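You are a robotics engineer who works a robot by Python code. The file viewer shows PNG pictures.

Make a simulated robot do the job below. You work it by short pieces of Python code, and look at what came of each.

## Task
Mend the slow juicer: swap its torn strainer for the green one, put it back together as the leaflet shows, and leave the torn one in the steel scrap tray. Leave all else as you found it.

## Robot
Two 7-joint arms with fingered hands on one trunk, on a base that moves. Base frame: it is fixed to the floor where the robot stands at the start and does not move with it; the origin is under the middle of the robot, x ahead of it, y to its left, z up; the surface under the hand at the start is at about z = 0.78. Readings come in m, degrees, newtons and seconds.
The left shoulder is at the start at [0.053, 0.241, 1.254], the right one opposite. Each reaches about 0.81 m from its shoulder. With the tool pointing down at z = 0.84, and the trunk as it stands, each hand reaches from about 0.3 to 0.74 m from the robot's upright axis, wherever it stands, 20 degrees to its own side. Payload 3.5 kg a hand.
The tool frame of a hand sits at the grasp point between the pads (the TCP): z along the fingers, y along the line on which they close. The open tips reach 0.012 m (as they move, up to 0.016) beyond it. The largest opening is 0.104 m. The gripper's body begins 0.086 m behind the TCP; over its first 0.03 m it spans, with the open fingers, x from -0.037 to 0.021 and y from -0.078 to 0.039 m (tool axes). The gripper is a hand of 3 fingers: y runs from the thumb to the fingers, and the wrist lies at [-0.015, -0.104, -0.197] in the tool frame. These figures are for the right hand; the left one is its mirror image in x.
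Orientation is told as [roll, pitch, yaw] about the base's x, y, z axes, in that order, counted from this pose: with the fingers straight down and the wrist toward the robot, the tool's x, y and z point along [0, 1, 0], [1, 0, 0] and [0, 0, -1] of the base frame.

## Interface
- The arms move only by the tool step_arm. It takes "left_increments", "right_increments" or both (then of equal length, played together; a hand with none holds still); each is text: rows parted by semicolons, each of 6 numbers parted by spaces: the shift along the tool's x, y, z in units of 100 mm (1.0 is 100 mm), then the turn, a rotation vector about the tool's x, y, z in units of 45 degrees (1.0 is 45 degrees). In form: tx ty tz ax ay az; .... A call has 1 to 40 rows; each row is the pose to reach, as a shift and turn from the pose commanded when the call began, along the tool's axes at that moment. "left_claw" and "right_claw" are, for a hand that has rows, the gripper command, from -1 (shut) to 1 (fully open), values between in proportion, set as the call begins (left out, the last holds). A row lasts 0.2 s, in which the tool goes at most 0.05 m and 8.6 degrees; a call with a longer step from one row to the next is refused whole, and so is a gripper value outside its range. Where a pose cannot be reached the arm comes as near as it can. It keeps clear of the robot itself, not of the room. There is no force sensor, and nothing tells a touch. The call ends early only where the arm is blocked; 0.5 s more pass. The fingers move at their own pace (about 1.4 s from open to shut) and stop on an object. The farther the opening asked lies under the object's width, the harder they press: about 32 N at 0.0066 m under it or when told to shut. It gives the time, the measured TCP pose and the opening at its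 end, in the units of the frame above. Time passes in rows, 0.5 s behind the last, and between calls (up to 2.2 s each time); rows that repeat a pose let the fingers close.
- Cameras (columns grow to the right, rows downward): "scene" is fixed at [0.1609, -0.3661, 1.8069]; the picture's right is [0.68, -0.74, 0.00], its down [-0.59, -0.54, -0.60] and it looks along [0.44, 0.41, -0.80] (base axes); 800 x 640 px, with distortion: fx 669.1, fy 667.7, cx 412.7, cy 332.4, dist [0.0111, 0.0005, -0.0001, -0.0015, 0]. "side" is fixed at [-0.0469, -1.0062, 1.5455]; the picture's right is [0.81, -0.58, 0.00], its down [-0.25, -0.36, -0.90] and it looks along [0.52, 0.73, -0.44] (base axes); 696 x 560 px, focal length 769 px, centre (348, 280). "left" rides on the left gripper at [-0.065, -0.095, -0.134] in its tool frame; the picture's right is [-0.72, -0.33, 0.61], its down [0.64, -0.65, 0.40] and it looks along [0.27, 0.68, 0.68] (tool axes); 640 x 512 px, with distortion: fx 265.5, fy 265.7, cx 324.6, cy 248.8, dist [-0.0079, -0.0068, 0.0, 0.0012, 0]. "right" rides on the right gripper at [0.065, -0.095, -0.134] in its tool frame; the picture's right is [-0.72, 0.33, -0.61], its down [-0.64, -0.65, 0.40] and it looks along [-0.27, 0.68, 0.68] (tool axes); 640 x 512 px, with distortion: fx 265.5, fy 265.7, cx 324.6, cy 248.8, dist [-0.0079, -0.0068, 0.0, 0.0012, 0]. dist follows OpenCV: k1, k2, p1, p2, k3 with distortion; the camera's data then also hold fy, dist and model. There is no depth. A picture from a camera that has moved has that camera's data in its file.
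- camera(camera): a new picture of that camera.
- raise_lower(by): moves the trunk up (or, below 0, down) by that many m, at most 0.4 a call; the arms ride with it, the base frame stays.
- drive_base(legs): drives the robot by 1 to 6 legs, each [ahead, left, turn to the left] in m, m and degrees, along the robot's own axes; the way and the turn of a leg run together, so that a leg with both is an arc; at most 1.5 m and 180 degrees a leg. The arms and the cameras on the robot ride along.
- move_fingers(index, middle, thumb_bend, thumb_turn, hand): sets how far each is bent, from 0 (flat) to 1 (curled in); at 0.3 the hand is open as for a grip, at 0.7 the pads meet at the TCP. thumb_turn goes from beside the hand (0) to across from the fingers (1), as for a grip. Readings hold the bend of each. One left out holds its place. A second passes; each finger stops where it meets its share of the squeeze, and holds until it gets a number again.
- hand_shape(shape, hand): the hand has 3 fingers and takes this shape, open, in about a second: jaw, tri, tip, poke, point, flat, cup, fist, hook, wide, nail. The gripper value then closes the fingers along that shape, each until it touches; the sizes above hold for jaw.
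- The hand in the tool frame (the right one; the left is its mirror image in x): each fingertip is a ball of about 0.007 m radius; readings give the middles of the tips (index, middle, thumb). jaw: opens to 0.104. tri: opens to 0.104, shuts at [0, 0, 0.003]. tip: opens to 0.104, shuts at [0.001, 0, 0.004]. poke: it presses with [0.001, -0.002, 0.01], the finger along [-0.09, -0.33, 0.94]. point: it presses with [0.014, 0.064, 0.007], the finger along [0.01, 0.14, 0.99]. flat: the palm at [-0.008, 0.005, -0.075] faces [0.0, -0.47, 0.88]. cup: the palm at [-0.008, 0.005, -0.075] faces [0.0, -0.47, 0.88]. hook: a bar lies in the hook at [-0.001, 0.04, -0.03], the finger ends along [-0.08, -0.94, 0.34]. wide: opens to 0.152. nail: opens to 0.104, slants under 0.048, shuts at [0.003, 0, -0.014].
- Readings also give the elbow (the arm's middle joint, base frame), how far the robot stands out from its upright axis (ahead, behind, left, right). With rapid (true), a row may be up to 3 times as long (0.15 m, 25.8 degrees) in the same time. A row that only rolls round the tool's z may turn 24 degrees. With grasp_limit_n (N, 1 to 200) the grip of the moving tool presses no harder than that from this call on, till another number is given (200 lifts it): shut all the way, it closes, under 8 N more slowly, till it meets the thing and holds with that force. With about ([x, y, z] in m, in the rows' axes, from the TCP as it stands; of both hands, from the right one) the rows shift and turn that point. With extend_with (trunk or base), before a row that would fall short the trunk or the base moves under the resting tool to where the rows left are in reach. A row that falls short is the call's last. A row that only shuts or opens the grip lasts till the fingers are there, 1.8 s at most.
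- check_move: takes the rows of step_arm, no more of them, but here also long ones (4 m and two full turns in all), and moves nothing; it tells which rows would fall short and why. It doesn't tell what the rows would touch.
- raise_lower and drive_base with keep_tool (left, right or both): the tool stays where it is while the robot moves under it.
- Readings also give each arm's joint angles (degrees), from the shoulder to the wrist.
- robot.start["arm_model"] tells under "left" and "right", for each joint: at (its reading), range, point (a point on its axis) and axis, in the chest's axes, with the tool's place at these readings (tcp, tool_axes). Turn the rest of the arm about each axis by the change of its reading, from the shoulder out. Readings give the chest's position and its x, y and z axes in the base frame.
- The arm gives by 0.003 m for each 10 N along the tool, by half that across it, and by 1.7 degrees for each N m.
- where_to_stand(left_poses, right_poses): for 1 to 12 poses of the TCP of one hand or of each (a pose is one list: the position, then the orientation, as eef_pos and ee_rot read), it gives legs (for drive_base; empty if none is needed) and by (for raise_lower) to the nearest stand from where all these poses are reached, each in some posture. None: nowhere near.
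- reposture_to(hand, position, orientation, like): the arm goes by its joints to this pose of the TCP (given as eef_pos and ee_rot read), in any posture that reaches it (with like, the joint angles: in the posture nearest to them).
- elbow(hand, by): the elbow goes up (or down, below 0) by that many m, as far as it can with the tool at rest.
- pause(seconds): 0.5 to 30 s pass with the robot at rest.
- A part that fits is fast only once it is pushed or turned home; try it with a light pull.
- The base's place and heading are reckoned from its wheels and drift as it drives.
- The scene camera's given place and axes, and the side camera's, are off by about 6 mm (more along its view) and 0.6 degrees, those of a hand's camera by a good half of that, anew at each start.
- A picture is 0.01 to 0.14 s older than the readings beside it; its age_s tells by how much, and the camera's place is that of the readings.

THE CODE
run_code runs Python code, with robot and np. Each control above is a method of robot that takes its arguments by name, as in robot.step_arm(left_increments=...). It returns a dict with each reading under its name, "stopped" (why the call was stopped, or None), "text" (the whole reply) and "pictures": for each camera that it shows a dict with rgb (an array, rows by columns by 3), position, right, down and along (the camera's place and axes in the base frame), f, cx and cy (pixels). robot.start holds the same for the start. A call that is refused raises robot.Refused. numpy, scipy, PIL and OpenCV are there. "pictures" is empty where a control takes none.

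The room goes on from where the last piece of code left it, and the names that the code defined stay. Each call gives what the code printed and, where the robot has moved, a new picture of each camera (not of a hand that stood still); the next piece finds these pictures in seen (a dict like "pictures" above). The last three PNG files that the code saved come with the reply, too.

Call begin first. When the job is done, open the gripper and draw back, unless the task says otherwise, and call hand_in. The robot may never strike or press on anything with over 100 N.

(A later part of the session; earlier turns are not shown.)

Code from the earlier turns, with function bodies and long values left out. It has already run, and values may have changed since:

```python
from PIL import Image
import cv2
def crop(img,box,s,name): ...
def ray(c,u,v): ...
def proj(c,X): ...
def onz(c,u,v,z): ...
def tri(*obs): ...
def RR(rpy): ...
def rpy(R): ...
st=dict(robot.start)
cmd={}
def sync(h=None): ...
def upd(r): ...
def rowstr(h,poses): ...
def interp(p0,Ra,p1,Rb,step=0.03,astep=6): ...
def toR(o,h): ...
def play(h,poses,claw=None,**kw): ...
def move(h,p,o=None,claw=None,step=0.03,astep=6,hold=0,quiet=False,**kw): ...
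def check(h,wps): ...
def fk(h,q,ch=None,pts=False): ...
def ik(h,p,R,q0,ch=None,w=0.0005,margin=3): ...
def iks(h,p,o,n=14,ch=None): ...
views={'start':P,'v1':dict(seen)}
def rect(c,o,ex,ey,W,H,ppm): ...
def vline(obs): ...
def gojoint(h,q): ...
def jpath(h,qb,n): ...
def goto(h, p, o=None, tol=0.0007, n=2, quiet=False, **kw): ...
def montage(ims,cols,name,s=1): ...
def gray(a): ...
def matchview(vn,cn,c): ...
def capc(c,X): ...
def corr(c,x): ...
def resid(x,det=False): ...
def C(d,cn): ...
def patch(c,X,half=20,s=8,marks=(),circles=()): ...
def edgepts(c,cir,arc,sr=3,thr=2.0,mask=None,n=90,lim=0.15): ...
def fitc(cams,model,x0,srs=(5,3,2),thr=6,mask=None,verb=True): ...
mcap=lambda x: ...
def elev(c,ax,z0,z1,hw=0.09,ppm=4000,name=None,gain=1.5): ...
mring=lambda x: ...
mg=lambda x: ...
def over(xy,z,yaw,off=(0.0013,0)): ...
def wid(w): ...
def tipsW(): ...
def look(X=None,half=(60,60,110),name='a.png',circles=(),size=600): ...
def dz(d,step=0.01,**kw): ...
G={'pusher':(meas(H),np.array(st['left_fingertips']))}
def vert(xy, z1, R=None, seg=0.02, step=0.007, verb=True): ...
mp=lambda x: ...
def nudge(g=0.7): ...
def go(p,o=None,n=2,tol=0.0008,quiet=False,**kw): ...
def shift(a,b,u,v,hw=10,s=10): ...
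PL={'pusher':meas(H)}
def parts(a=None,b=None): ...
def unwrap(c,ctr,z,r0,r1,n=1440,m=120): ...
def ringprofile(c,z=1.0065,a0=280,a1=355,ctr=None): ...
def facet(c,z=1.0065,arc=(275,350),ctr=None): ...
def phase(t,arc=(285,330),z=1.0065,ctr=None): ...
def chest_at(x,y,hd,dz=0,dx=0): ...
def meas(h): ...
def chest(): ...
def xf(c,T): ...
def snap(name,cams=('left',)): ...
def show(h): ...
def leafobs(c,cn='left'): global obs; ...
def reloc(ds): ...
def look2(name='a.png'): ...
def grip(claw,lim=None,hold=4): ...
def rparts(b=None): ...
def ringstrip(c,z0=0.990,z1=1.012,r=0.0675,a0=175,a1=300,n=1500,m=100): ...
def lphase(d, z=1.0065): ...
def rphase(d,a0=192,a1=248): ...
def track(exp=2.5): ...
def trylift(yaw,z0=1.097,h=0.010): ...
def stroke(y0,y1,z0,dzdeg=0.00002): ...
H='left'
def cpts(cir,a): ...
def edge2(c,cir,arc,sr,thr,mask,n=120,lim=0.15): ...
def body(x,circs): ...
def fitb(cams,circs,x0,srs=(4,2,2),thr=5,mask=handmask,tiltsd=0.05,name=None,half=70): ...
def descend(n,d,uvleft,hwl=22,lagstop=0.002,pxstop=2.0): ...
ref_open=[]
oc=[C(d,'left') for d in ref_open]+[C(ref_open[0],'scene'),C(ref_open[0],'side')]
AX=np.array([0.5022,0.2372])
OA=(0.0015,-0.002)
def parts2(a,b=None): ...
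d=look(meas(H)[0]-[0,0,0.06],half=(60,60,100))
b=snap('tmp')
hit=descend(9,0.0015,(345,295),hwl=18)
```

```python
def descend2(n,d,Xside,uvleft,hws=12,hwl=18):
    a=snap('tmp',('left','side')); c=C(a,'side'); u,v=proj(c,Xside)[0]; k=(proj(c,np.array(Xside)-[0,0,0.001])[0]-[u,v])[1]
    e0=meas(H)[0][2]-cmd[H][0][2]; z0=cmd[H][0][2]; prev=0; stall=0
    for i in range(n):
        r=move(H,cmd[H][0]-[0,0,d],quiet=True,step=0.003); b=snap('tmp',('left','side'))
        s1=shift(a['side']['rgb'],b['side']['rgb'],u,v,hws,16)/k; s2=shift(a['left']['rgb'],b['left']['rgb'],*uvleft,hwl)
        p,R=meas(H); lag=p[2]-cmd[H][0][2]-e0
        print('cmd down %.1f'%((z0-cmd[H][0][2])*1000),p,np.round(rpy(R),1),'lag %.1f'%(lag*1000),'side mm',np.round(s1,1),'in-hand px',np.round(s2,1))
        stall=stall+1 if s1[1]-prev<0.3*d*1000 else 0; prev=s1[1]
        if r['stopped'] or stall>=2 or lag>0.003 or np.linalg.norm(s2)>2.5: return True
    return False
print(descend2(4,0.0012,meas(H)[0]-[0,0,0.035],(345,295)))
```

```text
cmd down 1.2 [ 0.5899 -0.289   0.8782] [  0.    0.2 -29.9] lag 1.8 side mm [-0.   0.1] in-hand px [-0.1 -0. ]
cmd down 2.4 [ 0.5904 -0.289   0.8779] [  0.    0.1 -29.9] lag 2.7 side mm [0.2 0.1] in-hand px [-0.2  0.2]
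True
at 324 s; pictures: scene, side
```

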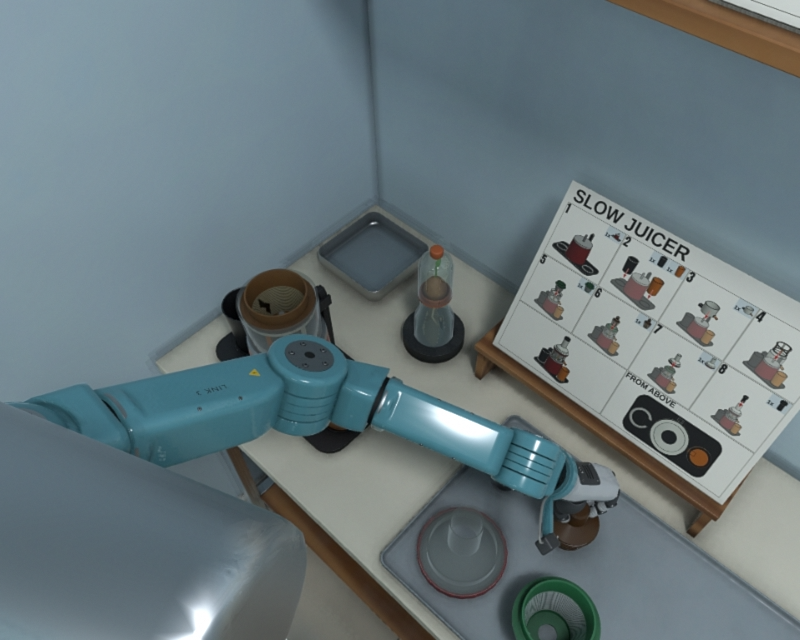

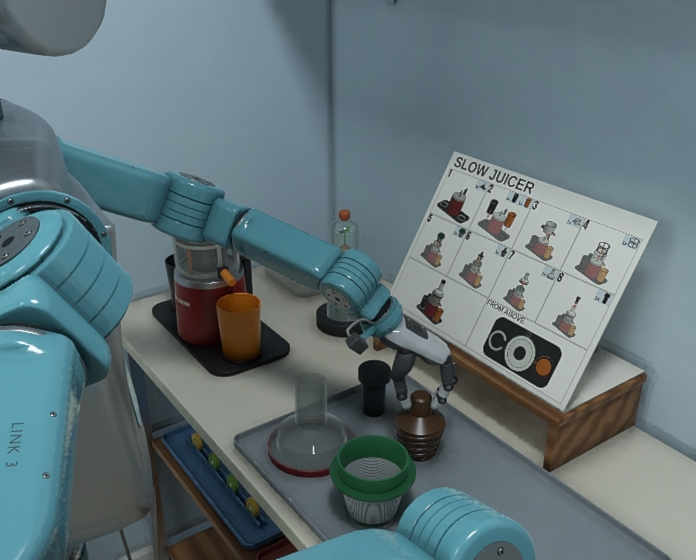

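```python
move(H,cmd[H][0]+[0,0,0.0035],quiet=True)
PL['auger']=meas(H); views['aug_placed']=snap('tmp',('left','side','scene'))
grip(wid(0.038),hold=2); grip(wid(0.06),hold=2)
go(cmd[H][0]+[0,0,0.05],n=0,step=0.012)
views['aug_down']=snap('tmp',('left','scene','side'))
go([0.56,-0.2,1.08],[0,0,-20],n=0,step=0.04)
go([0.52,0.1,1.15],[0,0,0],n=0,step=0.04,claw=1)
go([0.56,0.25,1.15],[0,0,10],n=0,step=0.04,hold=2)
d=snap('tray0',('left','scene','side'))
sc=C(d,'scene')
for yaw in [0,15,30]:
    check('left',[([0.65,0.28,1.1],[0,0,yaw]),([0.785,0.32,1.0],[0,0,yaw]),([0.785,0.32,0.87],[0,0,yaw])])
print(robot.where_to_stand(left_poses=[[0.785,0.32,0.87,0,0,15],[0.785,0.32,1.0,0,0,15]])['text'])
im=rect(sc,[0.93,0.46,0.815],[0,-1,0],[-1,0,0],0.24,0.24,3000); im2=rect(C(ref_open[1],'left'),[0.93,0.46,0.815],[0,-1,0],[-1,0,0],0.24,0.24,3000); im3=rect(C(d,'side'),[0.93,0.46,0.815],[0,-1,0],[-1,0,0],0.24,0.24,3000)
M=np.hstack([im,im2]); M=np.clip(M*1.4,0,255).astype(np.uint8)
for k in range(0,1440,60): cv2.line(M,(k,0),(k,10),(255,255,0),1)
for k in range(0,720,60): cv2.line(M,(0,k),(10,k),(255,255,0),1)
Image.fromarray(M).save('a.png')
```

```text
left w 0.0375 [[-0.0067, 0.0255, 0.0036], [0.0109, 0.0261, 0.0032], [0.0, -0.0269, 0.003]] [ 0.5904 -0.289   0.8771] [  0.1   0.3 -29.9]
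left w 0.059 [[-0.0063, 0.0372, 0.0043], [0.011, 0.037, 0.0042], [0.0001, -0.0391, 0.0025]] [ 0.5905 -0.289   0.8771] [  0.1   0.3 -29.9]
left t 328.9 pos [ 0.5914 -0.2893  0.9263] rot [  0.1   0.3 -29.9] err mm [ 1.4  0.7 -0.3] w 0.059 q [ 73   4 -87  70  41 -58  50] elbow [0.39 0.03 1.17]
left t 330.3 pos [ 0.5608 -0.1946  1.0806] rot [  0.2  -0.2 -19.9] err mm [0.8 5.4 0.6] w 0.059 q [ 85  23 -78 103  51 -82  62] elbow [0.4  0.12 1.24]
left t 332.3 pos [0.5219 0.1008 1.1535] rot [-0.1 -0.2 -0.1] err mm [1.9 0.8 3.5] w 0.0973 q [ 87  72 -65 124  68 -84  54] elbow [0.25 0.32 1.27]
left t 333.8 pos [0.559  0.2537 1.1531] rot [0.  0.  9.8] err mm [-1.   3.7  3.1] w 0.0973 q [ 83  82 -62 104  71 -76  35] elbow [0.2  0.34 1.27]
left left hand would fall short: row 2, 3 (row 2: the arm is stretched; short by 0.067 m and 0.0 degrees; the last pose is in reach with the trunk moved by -0.2 m; with extend_with the robot looks for a place from which the rows are in reach)
left fingertips at the last pose, as now bent (base frame): [[0.843, 0.314, 0.869], [0.845, 0.331, 0.868], [0.727, 0.32, 0.871]]
left left hand would fall short: row 2, 3 (row 2: the arm is stretched; short by 0.053 m and 0.0 degrees; the last pose is in reach with the trunk moved by -0.2 m; with extend_with the robot looks for a place from which the rows are in reach)
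left fingertips at the last pose, as now bent (base frame): [[0.842, 0.328, 0.869], [0.84, 0.345, 0.868], [0.729, 0.304, 0.871]]
left left hand would fall short: row 2, 3 (row 2: the arm is stretched; short by 0.048 m and 0.0 degrees; the last pose is in reach with the trunk moved by -0.15 m; with extend_with the robot looks for a place from which the rows are in reach)
left fingertips at the last pose, as now bent (base frame): [[0.838, 0.343, 0.869], [0.831, 0.359, 0.868], [0.735, 0.29, 0.871]]
legs: [[0.15, 0.075, 0.0]]
by: -0.1
at 335 s; pictures: scene, left, side, a.png
```

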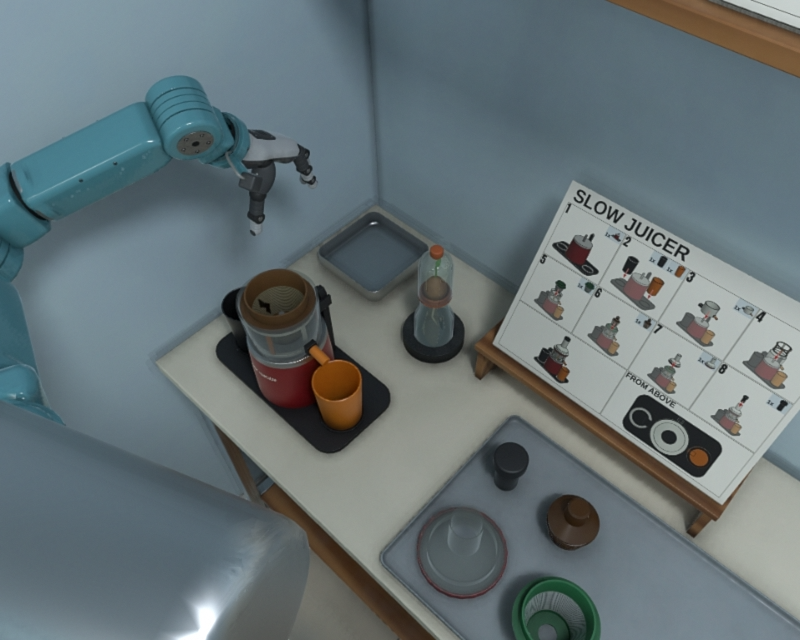

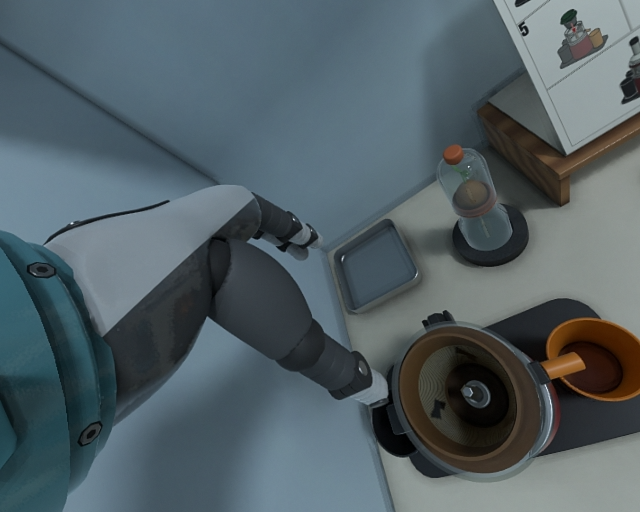

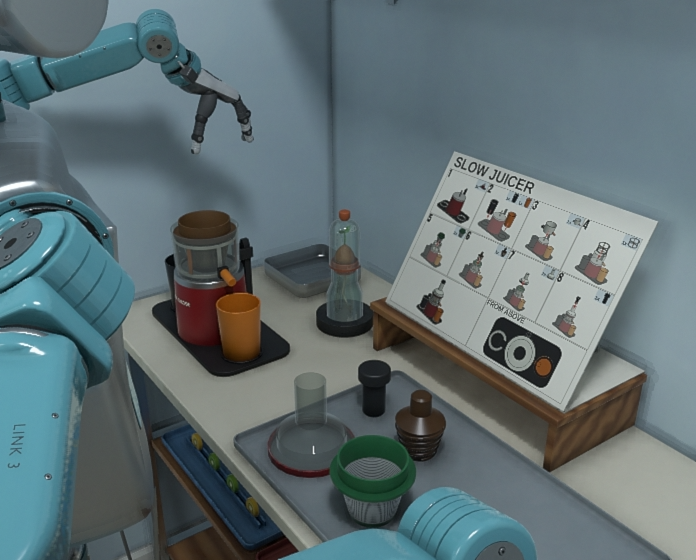

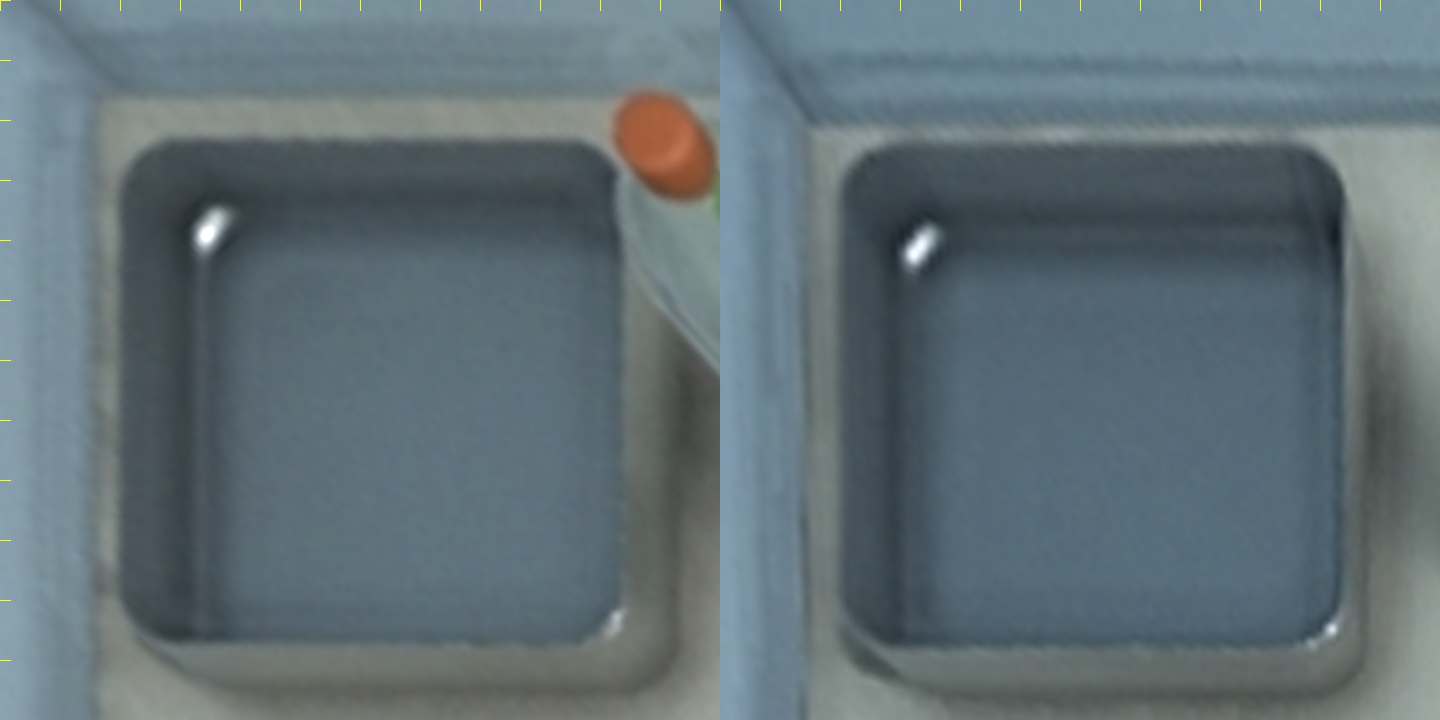

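```python
bc=[C(d,'left'),C(d,'scene'),C(d,'side')]+oc[:3]
xb=fitc(bc,lambda x:[((x[0],x[1],x[2],x[3]),'far')],[0.5022,0.2372,1.005,0.0625],srs=(2,2),thr=3)
xs=fitc(bc,lambda x:[((x[0],x[1],x[2],x[3]),'far')],[0.5022,0.2372,1.0205,0.047],srs=(2,2),thr=3)
OS=(0.0015,-0.0005)
go(*over(AX,1.06,0,OS),n=1,step=0.03,claw=1,hold=2); print(st['left_fingertips'])
go(*over(AX,1.032,0,OS),n=2,step=0.01)
go(*over(AX,1.0185,0,OS),n=2,step=0.005); print(tipsW())
views['str0']=look(meas(H)[0]-[0,0,0.01],half=(55,55,110))
```

```text
[0.5009 0.2379 1.005  0.0628] n 191 med 0.29
[0.5026 0.2378 1.0206 0.0466] n 197 med 0.44
left t 339.0 pos [0.5038 0.2347 1.0616] rot [ 0.1  0.1 -0.2] err mm [ 1.1 -1.   1.6] w 0.0973 q [ 71  94 -70 117  70 -54  34] elbow [0.14 0.36 1.28]
[[-0.0063, 0.0575, 0.0034], [0.0108, 0.0591, 0.0041], [-0.0002, -0.0591, 0.0015]]
left t 341.4 pos [0.5024 0.2355 1.0323] rot [-0.1 -0.1  0.1] err mm [-0.3 -0.2  0.3] w 0.0973 q [ 68  94 -73 117  65 -49  38] elbow [0.14 0.35 1.27]
left t 343.7 pos [0.5043 0.2363 1.0192] rot [-0.2 -0.1  0.1] err mm [1.6 0.6 0.7] w 0.0973 q [ 67  93 -74 116  64 -47  39] elbow [0.15 0.35 1.27]
[[0.5618 0.2301 1.0159]
 [0.5633 0.2472 1.0152]
 [0.4452 0.236  1.0176]]
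at 344 s; pictures: scene, left, side, a.png
```

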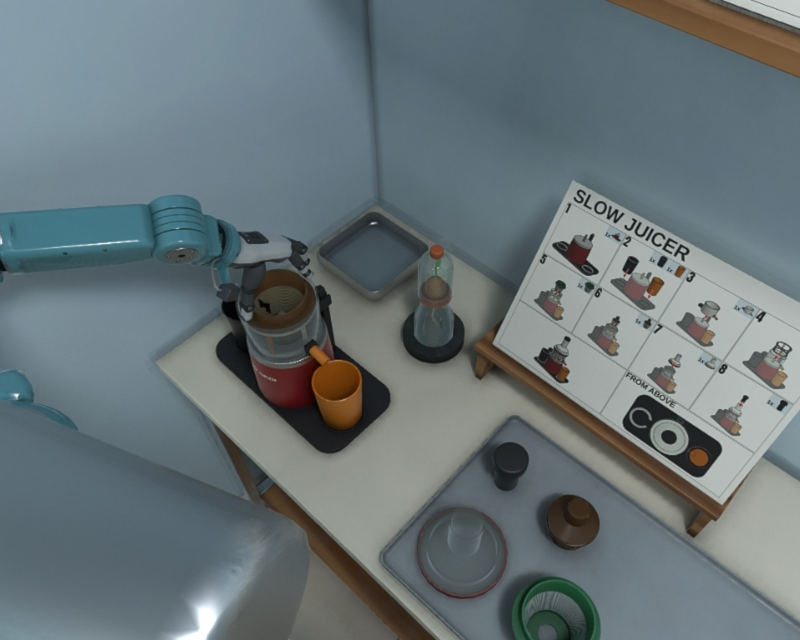

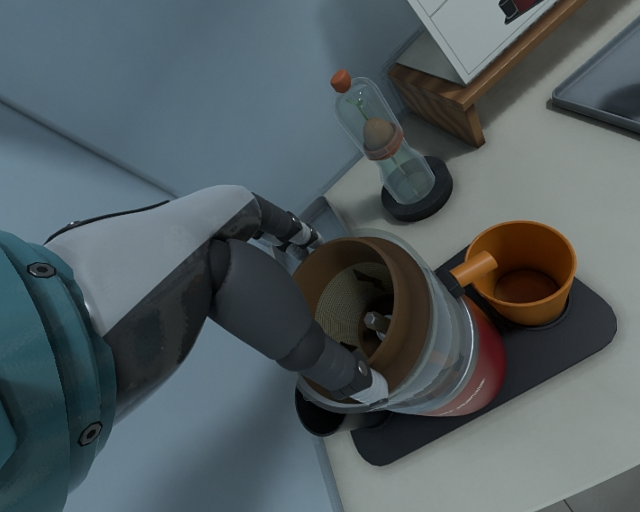

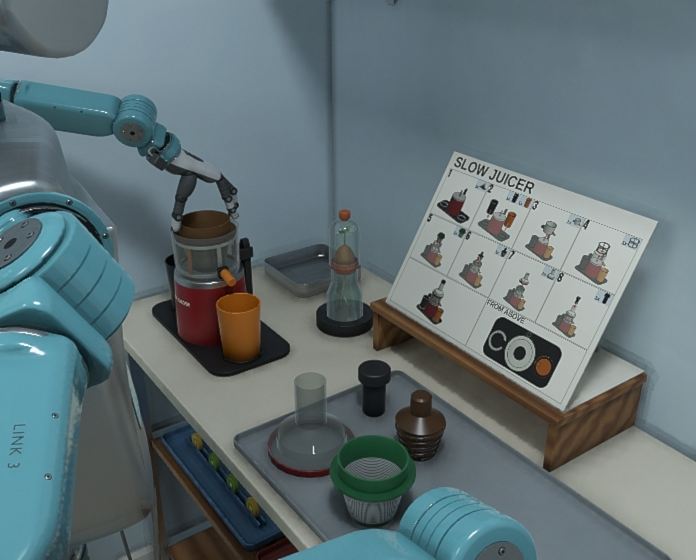

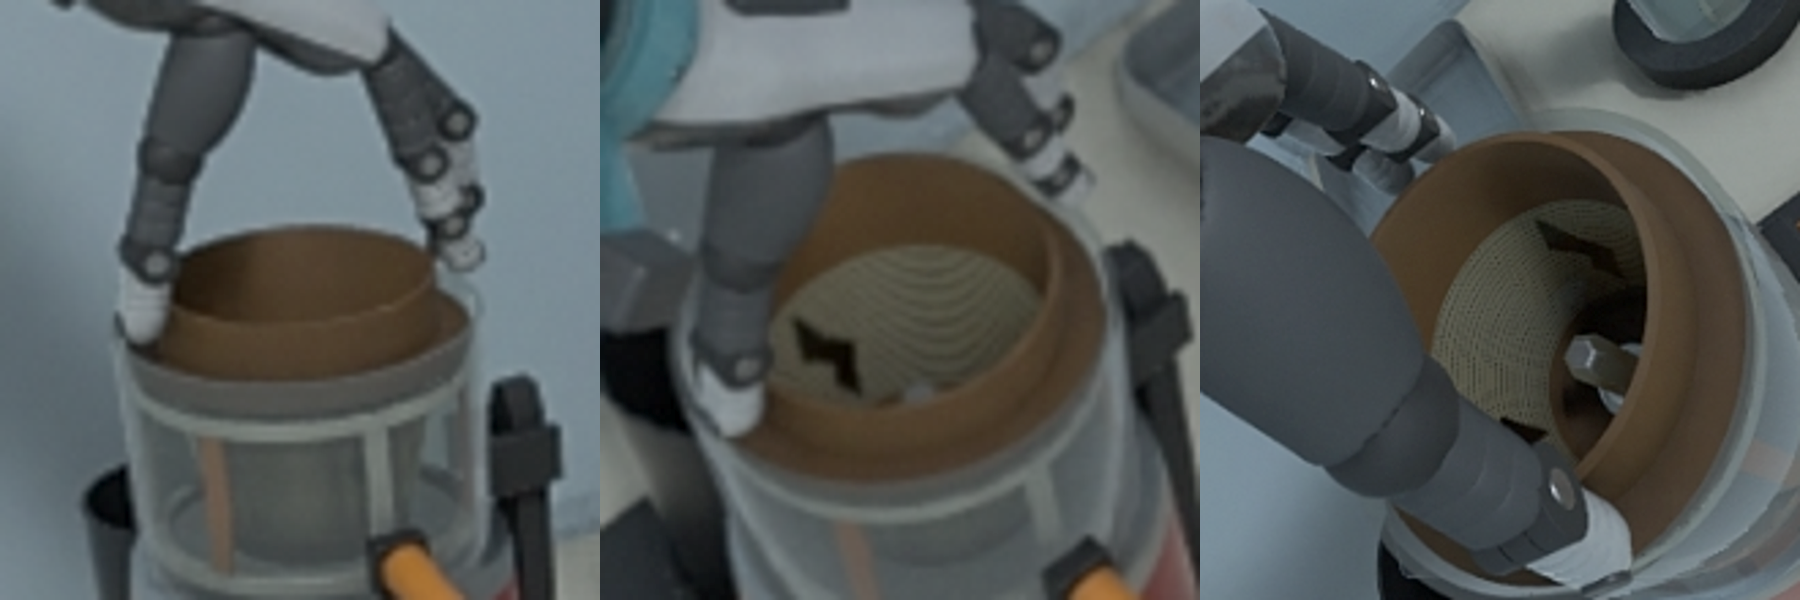

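```python
nudge(0.5); go(*over(AX,1.0165,0,OS),n=0,step=0.003); print(tipsW())
grip(-1,14); G['brown']=(meas(H),np.array(st['left_fingertips']))
views['str_grip']=parts2(views['str0'])
for i in range(3):
    move(H,cmd[H][0]+[0,0,0.004],step=0.002); parts2(views['str0'])
print(st['left_fingertips'])
look(meas(H)[0]-[0,0,0.03],half=(55,55,110));
```

```text
left t 346.9 pos [0.5028 0.2363 1.0171] rot [-0.1 -0.1  0.1] err mm [0.1 0.6 0.6] w 0.0973 q [ 66  94 -74 117  63 -46  39] elbow [0.15 0.35 1.27]
[[0.5603 0.2301 1.0138]
 [0.5618 0.2472 1.0131]
 [0.4437 0.236  1.0155]]
left w 0.0938 [[-0.0067, 0.0537, 0.0039], [0.0115, 0.0528, 0.0052], [0.0008, -0.0515, 0.003]] [0.5018 0.2364 1.016 ] [-0.2 -0.1  0.1]
      spout 0.1,-0.0 collarL 2.2,1.8 wiper 0.5,0.0 bracket 0.2,-0.1 base 0.0,0.0
left t 349.3 pos [0.5007 0.2356 1.0202] rot [-0.1 -0.1  0.1] err mm [-2.  -0.1 -0.3] w 0.0938 q [ 66  94 -74 117  63 -47  39] elbow [0.14 0.36 1.28]
      spout 0.1,-0.0 collarL 2.0,0.2 wiper 0.9,-0.1 bracket 0.2,-0.1 base 0.0,0.0
left t 350.0 pos [0.5027 0.2352 1.0252] rot [-0.2 -0.1  0.1] err mm [-0.  -0.5  0.7] w 0.0938 q [ 67  94 -74 117  64 -48  38] elbow [0.15 0.36 1.28]
      spout 0.1,-0.0 collarL 1.9,-2.2 wiper 1.2,-0.1 bracket 0.2,-0.1 base 0.0,-0.0
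left t 350.9 pos [0.5016 0.2359 1.0304] rot [-0.1 -0.1  0.1] err mm [-1.1  0.2  1.9] w 0.0938 q [ 67  94 -73 117  65 -48  38] elbow [0.15 0.36 1.28]
      spout 0.2,-0.2 collarL 1.8,-4.6 wiper 1.9,-0.1 bracket 0.4,-0.1 base 0.0,0.0
[[-0.0067, 0.0537, 0.0039], [0.0115, 0.0528, 0.0052], [0.0008, -0.0515, 0.003]]
at 351 s; pictures: scene, left, side, a.png
```

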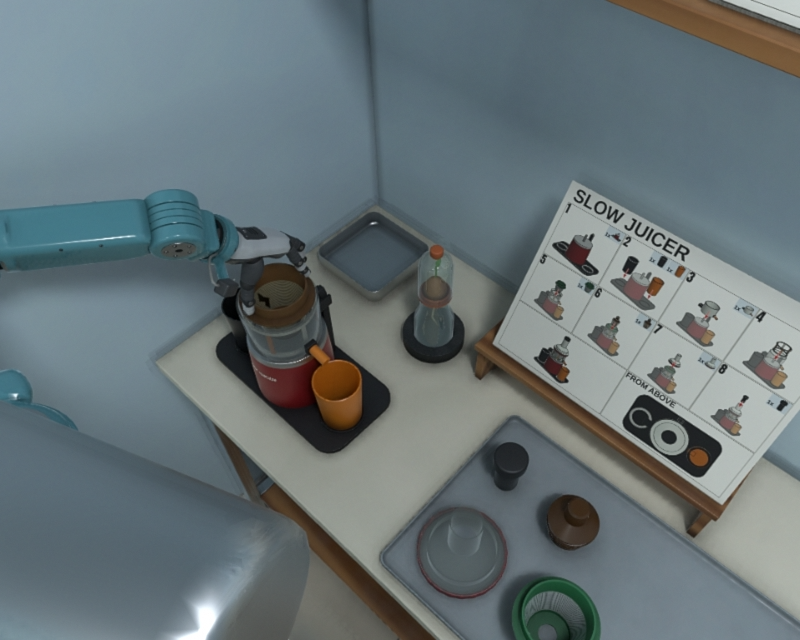

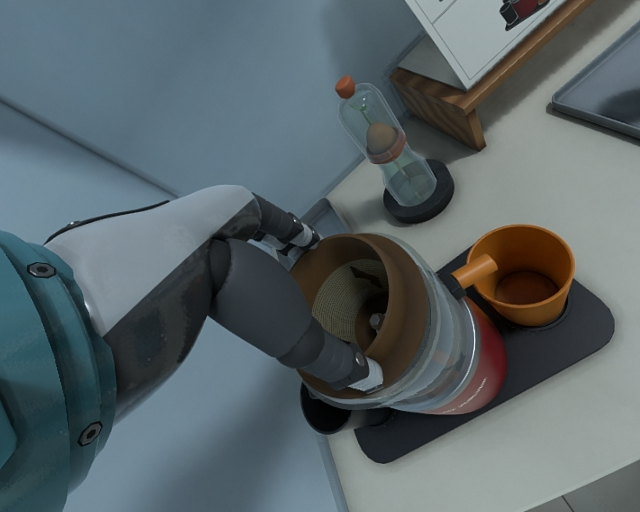

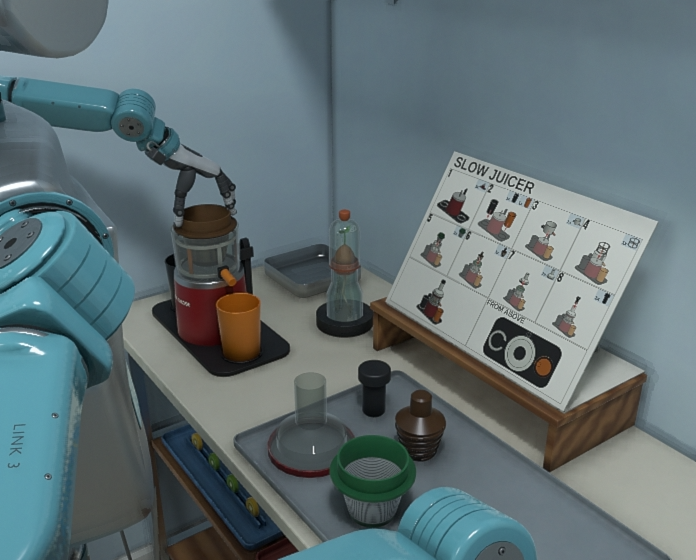

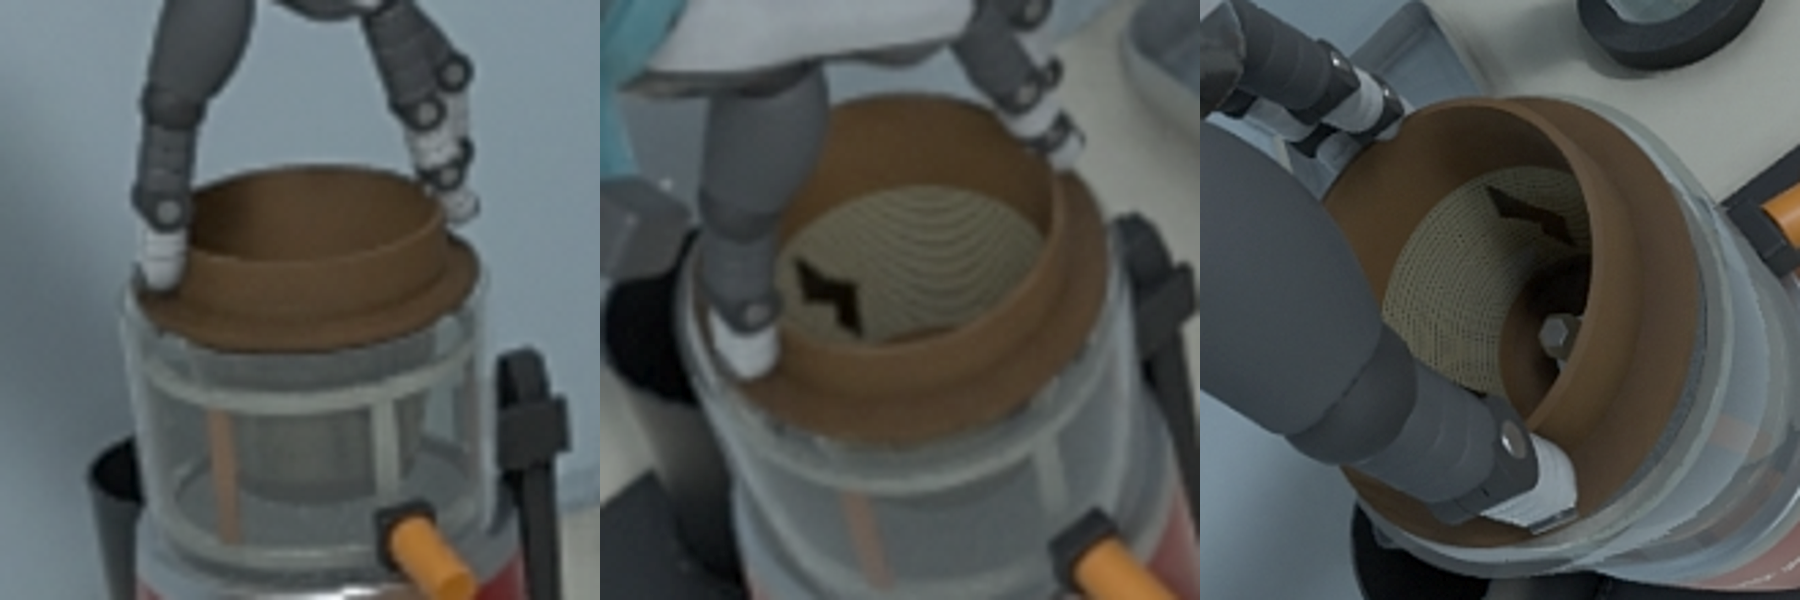

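```python
OS=(0.0015,0.0012); a=views['tmp']
for z in [1.05,1.08,1.13]:
    go(*over(AX,z,0,OS),n=0,step=0.006); b=parts2(views['str0']); print('     in hand',shift(a['left']['rgb'],b['left']['rgb'],385,255,18))
d=look(meas(H)[0]-[0,0,0.05],half=(60,60,110)); views['brown_held']=d
p,R=meas(H)
STRC=[(0,0.047,'far'),(-0.0255,0.0578,'near'),(0,0.0447,'near')]
x=fitb([C(d,k) for k in ['left','scene','side']],STRC,p+[0.001,0.0015,0.003],name='b.png'); print('in tool',R.T@(x[:3]-p))
elev(C(d,'side'),AX,0.97,1.18,ppm=5000,name='c.png');
```

```text
left t 352.0 pos [0.5003 0.2352 1.0513] rot [-0.2 -0.1  0.1] err mm [-0.7 -0.5  1.3] w 0.0934 q [ 69  95 -70 118  68 -52  36] elbow [0.14 0.36 1.28]
      spout 0.2,-0.2 collarL 8.0,6.4 wiper 1.4,-0.2 bracket 0.4,-0.1 base 0.0,-0.0
     in hand [-0.2101  0.129 ]
left t 353.9 pos [0.5019 0.2358 1.0803] rot [-0.1 -0.1  0.1] err mm [0.9 0.1 0.3] w 0.0942 q [ 71  95 -67 118  72 -57  34] elbow [0.14 0.36 1.28]
      spout 0.2,-0.2 collarL 3.4,-11.1 wiper 0.1,-0.8 bracket 0.3,-0.1 base 0.0,-0.0
     in hand [-1.2826 -0.7478]
left t 356.2 pos [0.499  0.236  1.1317] rot [-0.1 -0.1  0.1] err mm [-2.   0.3  1.7] w 0.0945 q [ 75  95 -60 117  78 -65  30] elbow [0.14 0.36 1.28]
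      spout 0.2,-0.2 collarL -8.0,-9.3 wiper 0.4,-1.1 bracket 0.4,-0.1 base 0.0,0.0
     in hand [-1.6267 -1.2585]
fit [0.5003 0.2384 1.1327] tilt about x,y [-0.8 -0.5] n 325 med 0.45
in tool [ 0.0024  0.0014 -0.001 ]
at 356 s; pictures: scene, left, side, a.png, b.png, c.png
```

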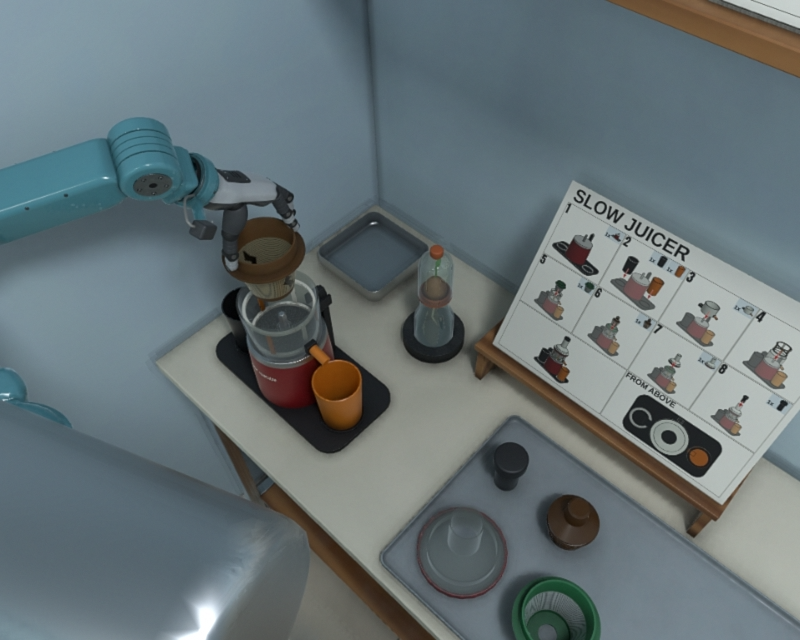

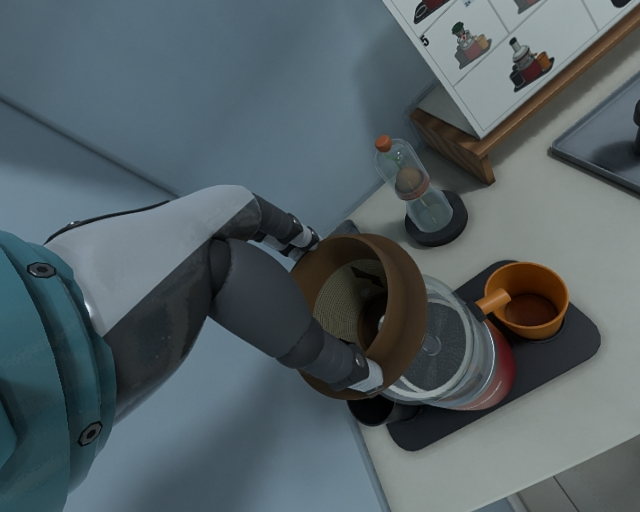

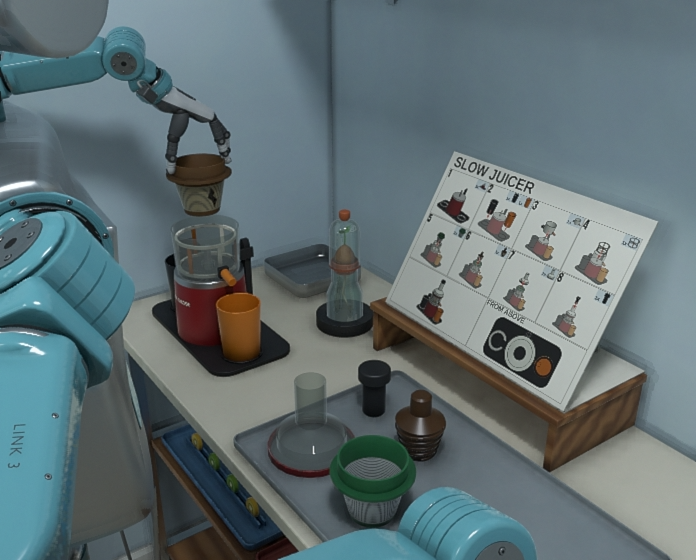

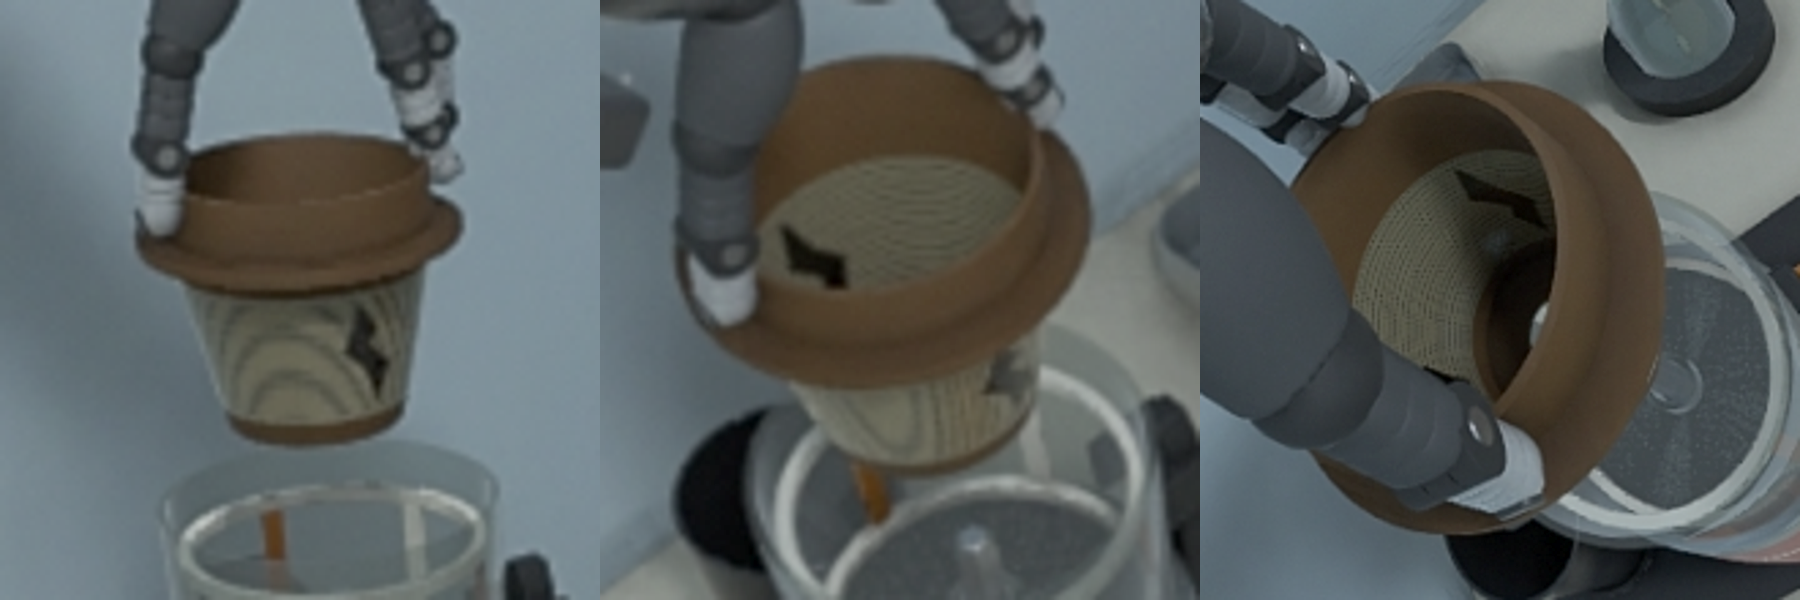

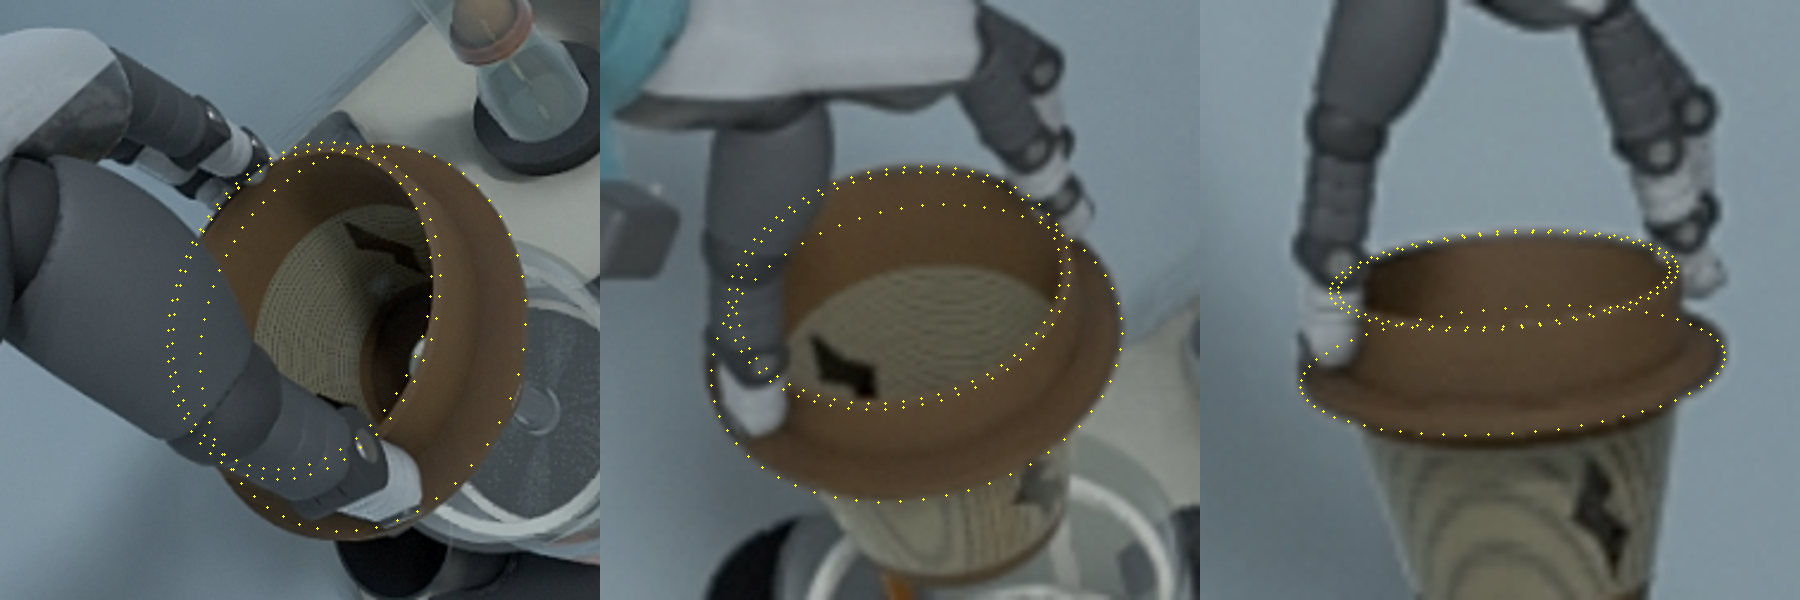

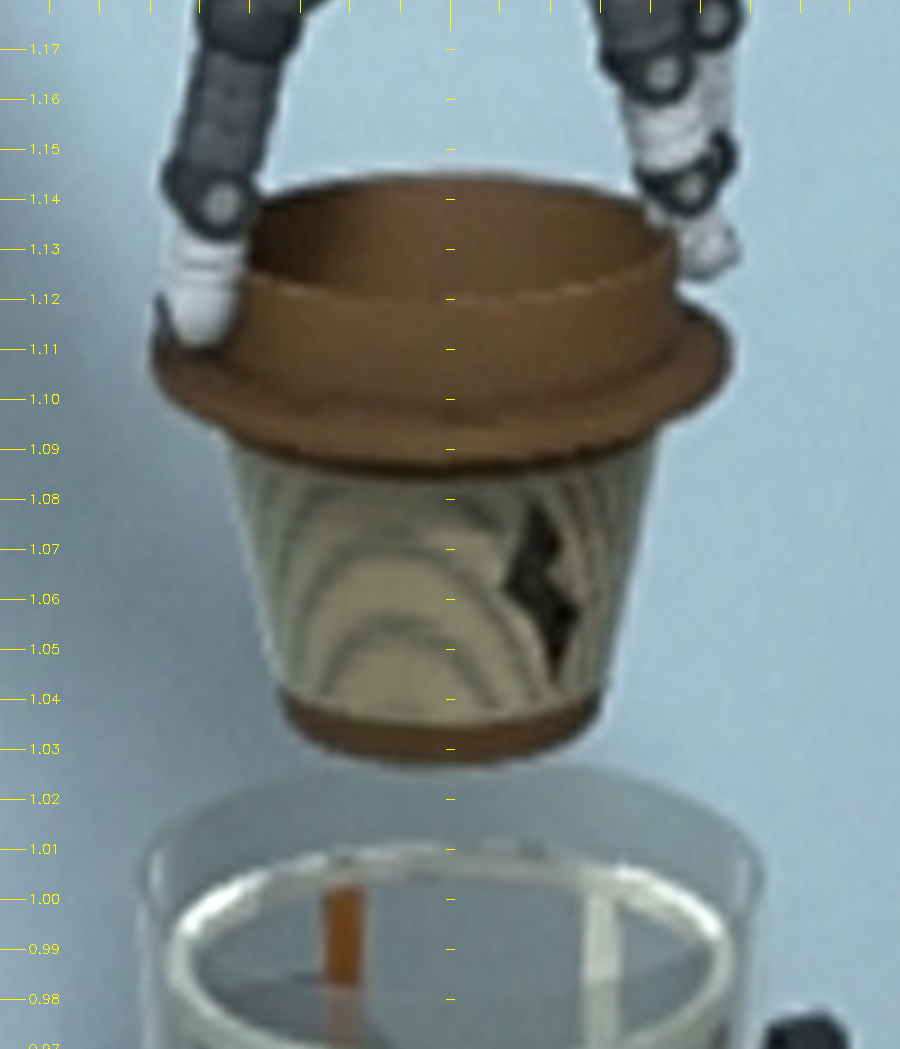

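```python
def inhand(a=None,uv=(400,270),hw=22):
    a=views['brown_held'] if a is None else a
    b=snap('tmp'); print('     in hand px',np.round(shift(a['left']['rgb'],b['left']['rgb'],372,275,16),1),st['left_width'])
go([0.56,0.26,1.15],[0,0,15],n=0,step=0.02,astep=4); inhand()
r=upd(robot.raise_lower(by=-0.09,keep_tool='both')); sync(); show('left'); show('right'); print(st['chest position'],st['chest axes'],st['stands out']); inhand()
TT=np.array([0.783,0.322])
for yaw in [15,25]:
    check('left',[([0.68,0.29,1.12],[0,0,yaw]),([TT[0],TT[1],1.02],[0,0,yaw]),([TT[0],TT[1],0.875],[0,0,yaw])])
```

```text
left t 357.4 pos [0.5596 0.2592 1.1497] rot [ 0.1 -0.1 14.8] err mm [-0.4 -0.8 -0.3] w 0.0945 q [ 78  81 -56 104  67 -78  40] elbow [0.2  0.34 1.26]
     in hand px [0.1 0. ] 0.0945
left t 359.4 pos [0.5593 0.2593 1.1498] rot [ 0.1 -0.2 14.7] err mm [0. 0. 0.] w 0.0945 q [ 92  78 -49 102  71 -95  35] elbow [0.24 0.34 1.19]
right t 359.4 pos [ 0.3142 -0.7999  0.9811] rot [  0.1  -0.4 -34.7] err mm [0. 0. 0.] w 0.0405 q [ 126  124 -104  119 -115   72 -153] elbow [-0.05 -0.68  1.11]
[0.0974, -0.1858, 1.1844] [[0.9866, -0.0737, -0.1453], [0.0745, 0.9972, -0.0001], [0.1449, -0.0108, 0.9894]] [0.551, 0.24, 0.596, 0.645]
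     in hand px [0.1 0. ] 0.0945
left left hand would fall short: row 2, 3 (row 2: the arm is stretched; short by 0.03 m and 0.0 degrees; the last pose is in reach with the trunk moved by -0.1 m; with extend_with the robot looks for a place from which the rows are in reach)
left fingertips at the last pose, as now bent (base frame): [[0.838, 0.33, 0.871], [0.833, 0.346, 0.87], [0.734, 0.308, 0.872]]
left left hand would fall short: row 2, 3 (row 2: the arm is stretched; short by 0.023 m and 0.0 degrees; the last pose is in reach with the trunk moved by -0.2 m; with extend_with the robot looks for a place from which the rows are in reach)
left fingertips at the last pose, as now bent (base frame): [[0.836, 0.34, 0.871], [0.828, 0.354, 0.87], [0.737, 0.299, 0.872]]
at 359 s; pictures: scene, left, side
```

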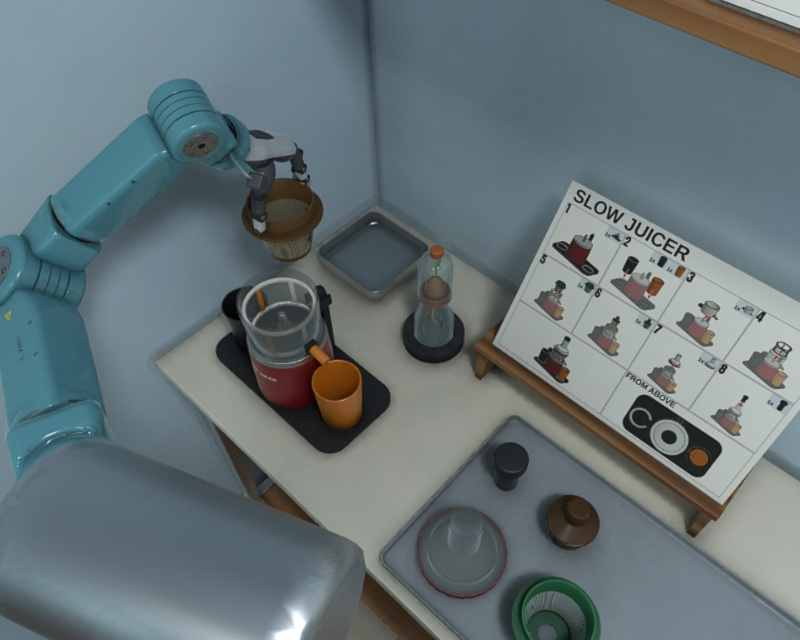

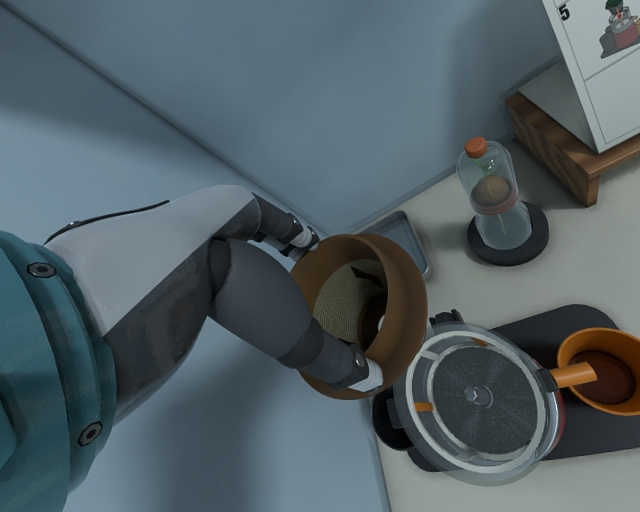

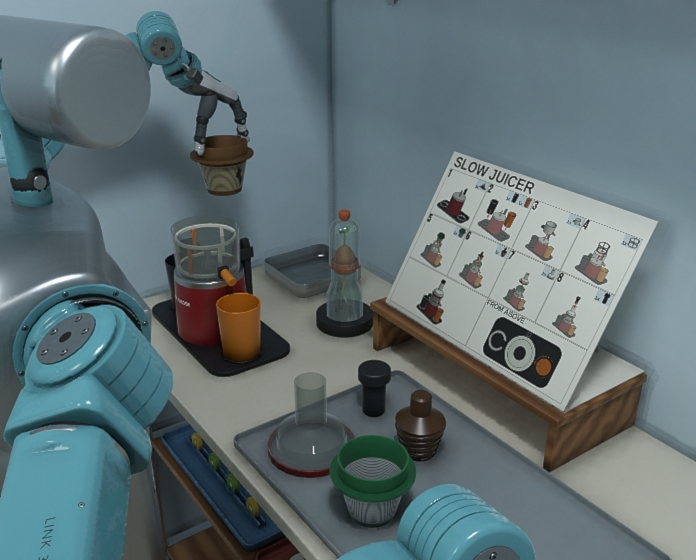

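```python
r=upd(robot.drive_base(legs=[[0.028,0.02,-8]],keep_tool='both')); sync(); show('left'); show('right'); print(st['robot x, y, heading'],st['chest position'],st['stands out']); inhand()
wp=[([0.68,0.29,1.12],[0,0,15]),([TT[0],TT[1],1.02],[0,0,15]),([TT[0],TT[1],0.875],[0,0,15])]
check('left',wp)
q=st['left_joint angles']
for p,o in wp:
    q,e,a=ik('left',np.array(p),RR(o),q); J=fk('left',q,None,True)[2]; print(np.round(q),round(e,4),'sh',np.round(J[1],2),'el',np.round(J[3],2),'wr',np.round(J[5],2))
```

```text
left t 361.4 pos [0.5565 0.2597 1.1489] rot [ 0.  0. 15.] err mm [0. 0. 0.] w 0.0945 q [ 90  99 -48 114  80 -92  40] elbow [0.24 0.35 1.2 ]
right t 361.4 pos [ 0.3158 -0.8     0.9793] rot [  0.1  -0.2 -34.9] err mm [0. 0. 0.] w 0.0405 q [ 127  115 -109  116 -114   68 -153] elbow [-0.05 -0.68  1.12]
[0.0716, -0.1695, -12.3] [0.1251, -0.1789, 1.1826] [0.449, 0.24, 0.604, 0.611]
     in hand px [1.  0.8] 0.0945
left every row is in reach
left fingertips at the last pose, as now bent (base frame): [[0.839, 0.329, 0.872], [0.834, 0.345, 0.871], [0.736, 0.308, 0.873]]
[ 90.  79. -53.  86.  67. -86.  28.] 0.0 sh [0.19 0.05 1.18] el [0.33 0.32 1.19] wr [0.58 0.28 1.32]
[ 87.  61. -57.  50.  63. -67.  12.] 0.0 sh [0.19 0.05 1.18] el [0.41 0.27 1.16] wr [0.68 0.31 1.22]
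[ 69.  58. -57.  44.  67. -48.  13.] 0.0 sh [0.19 0.05 1.18] el [0.41 0.26 1.11] wr [0.68 0.31 1.07]
at 361 s; pictures: scene, side
```

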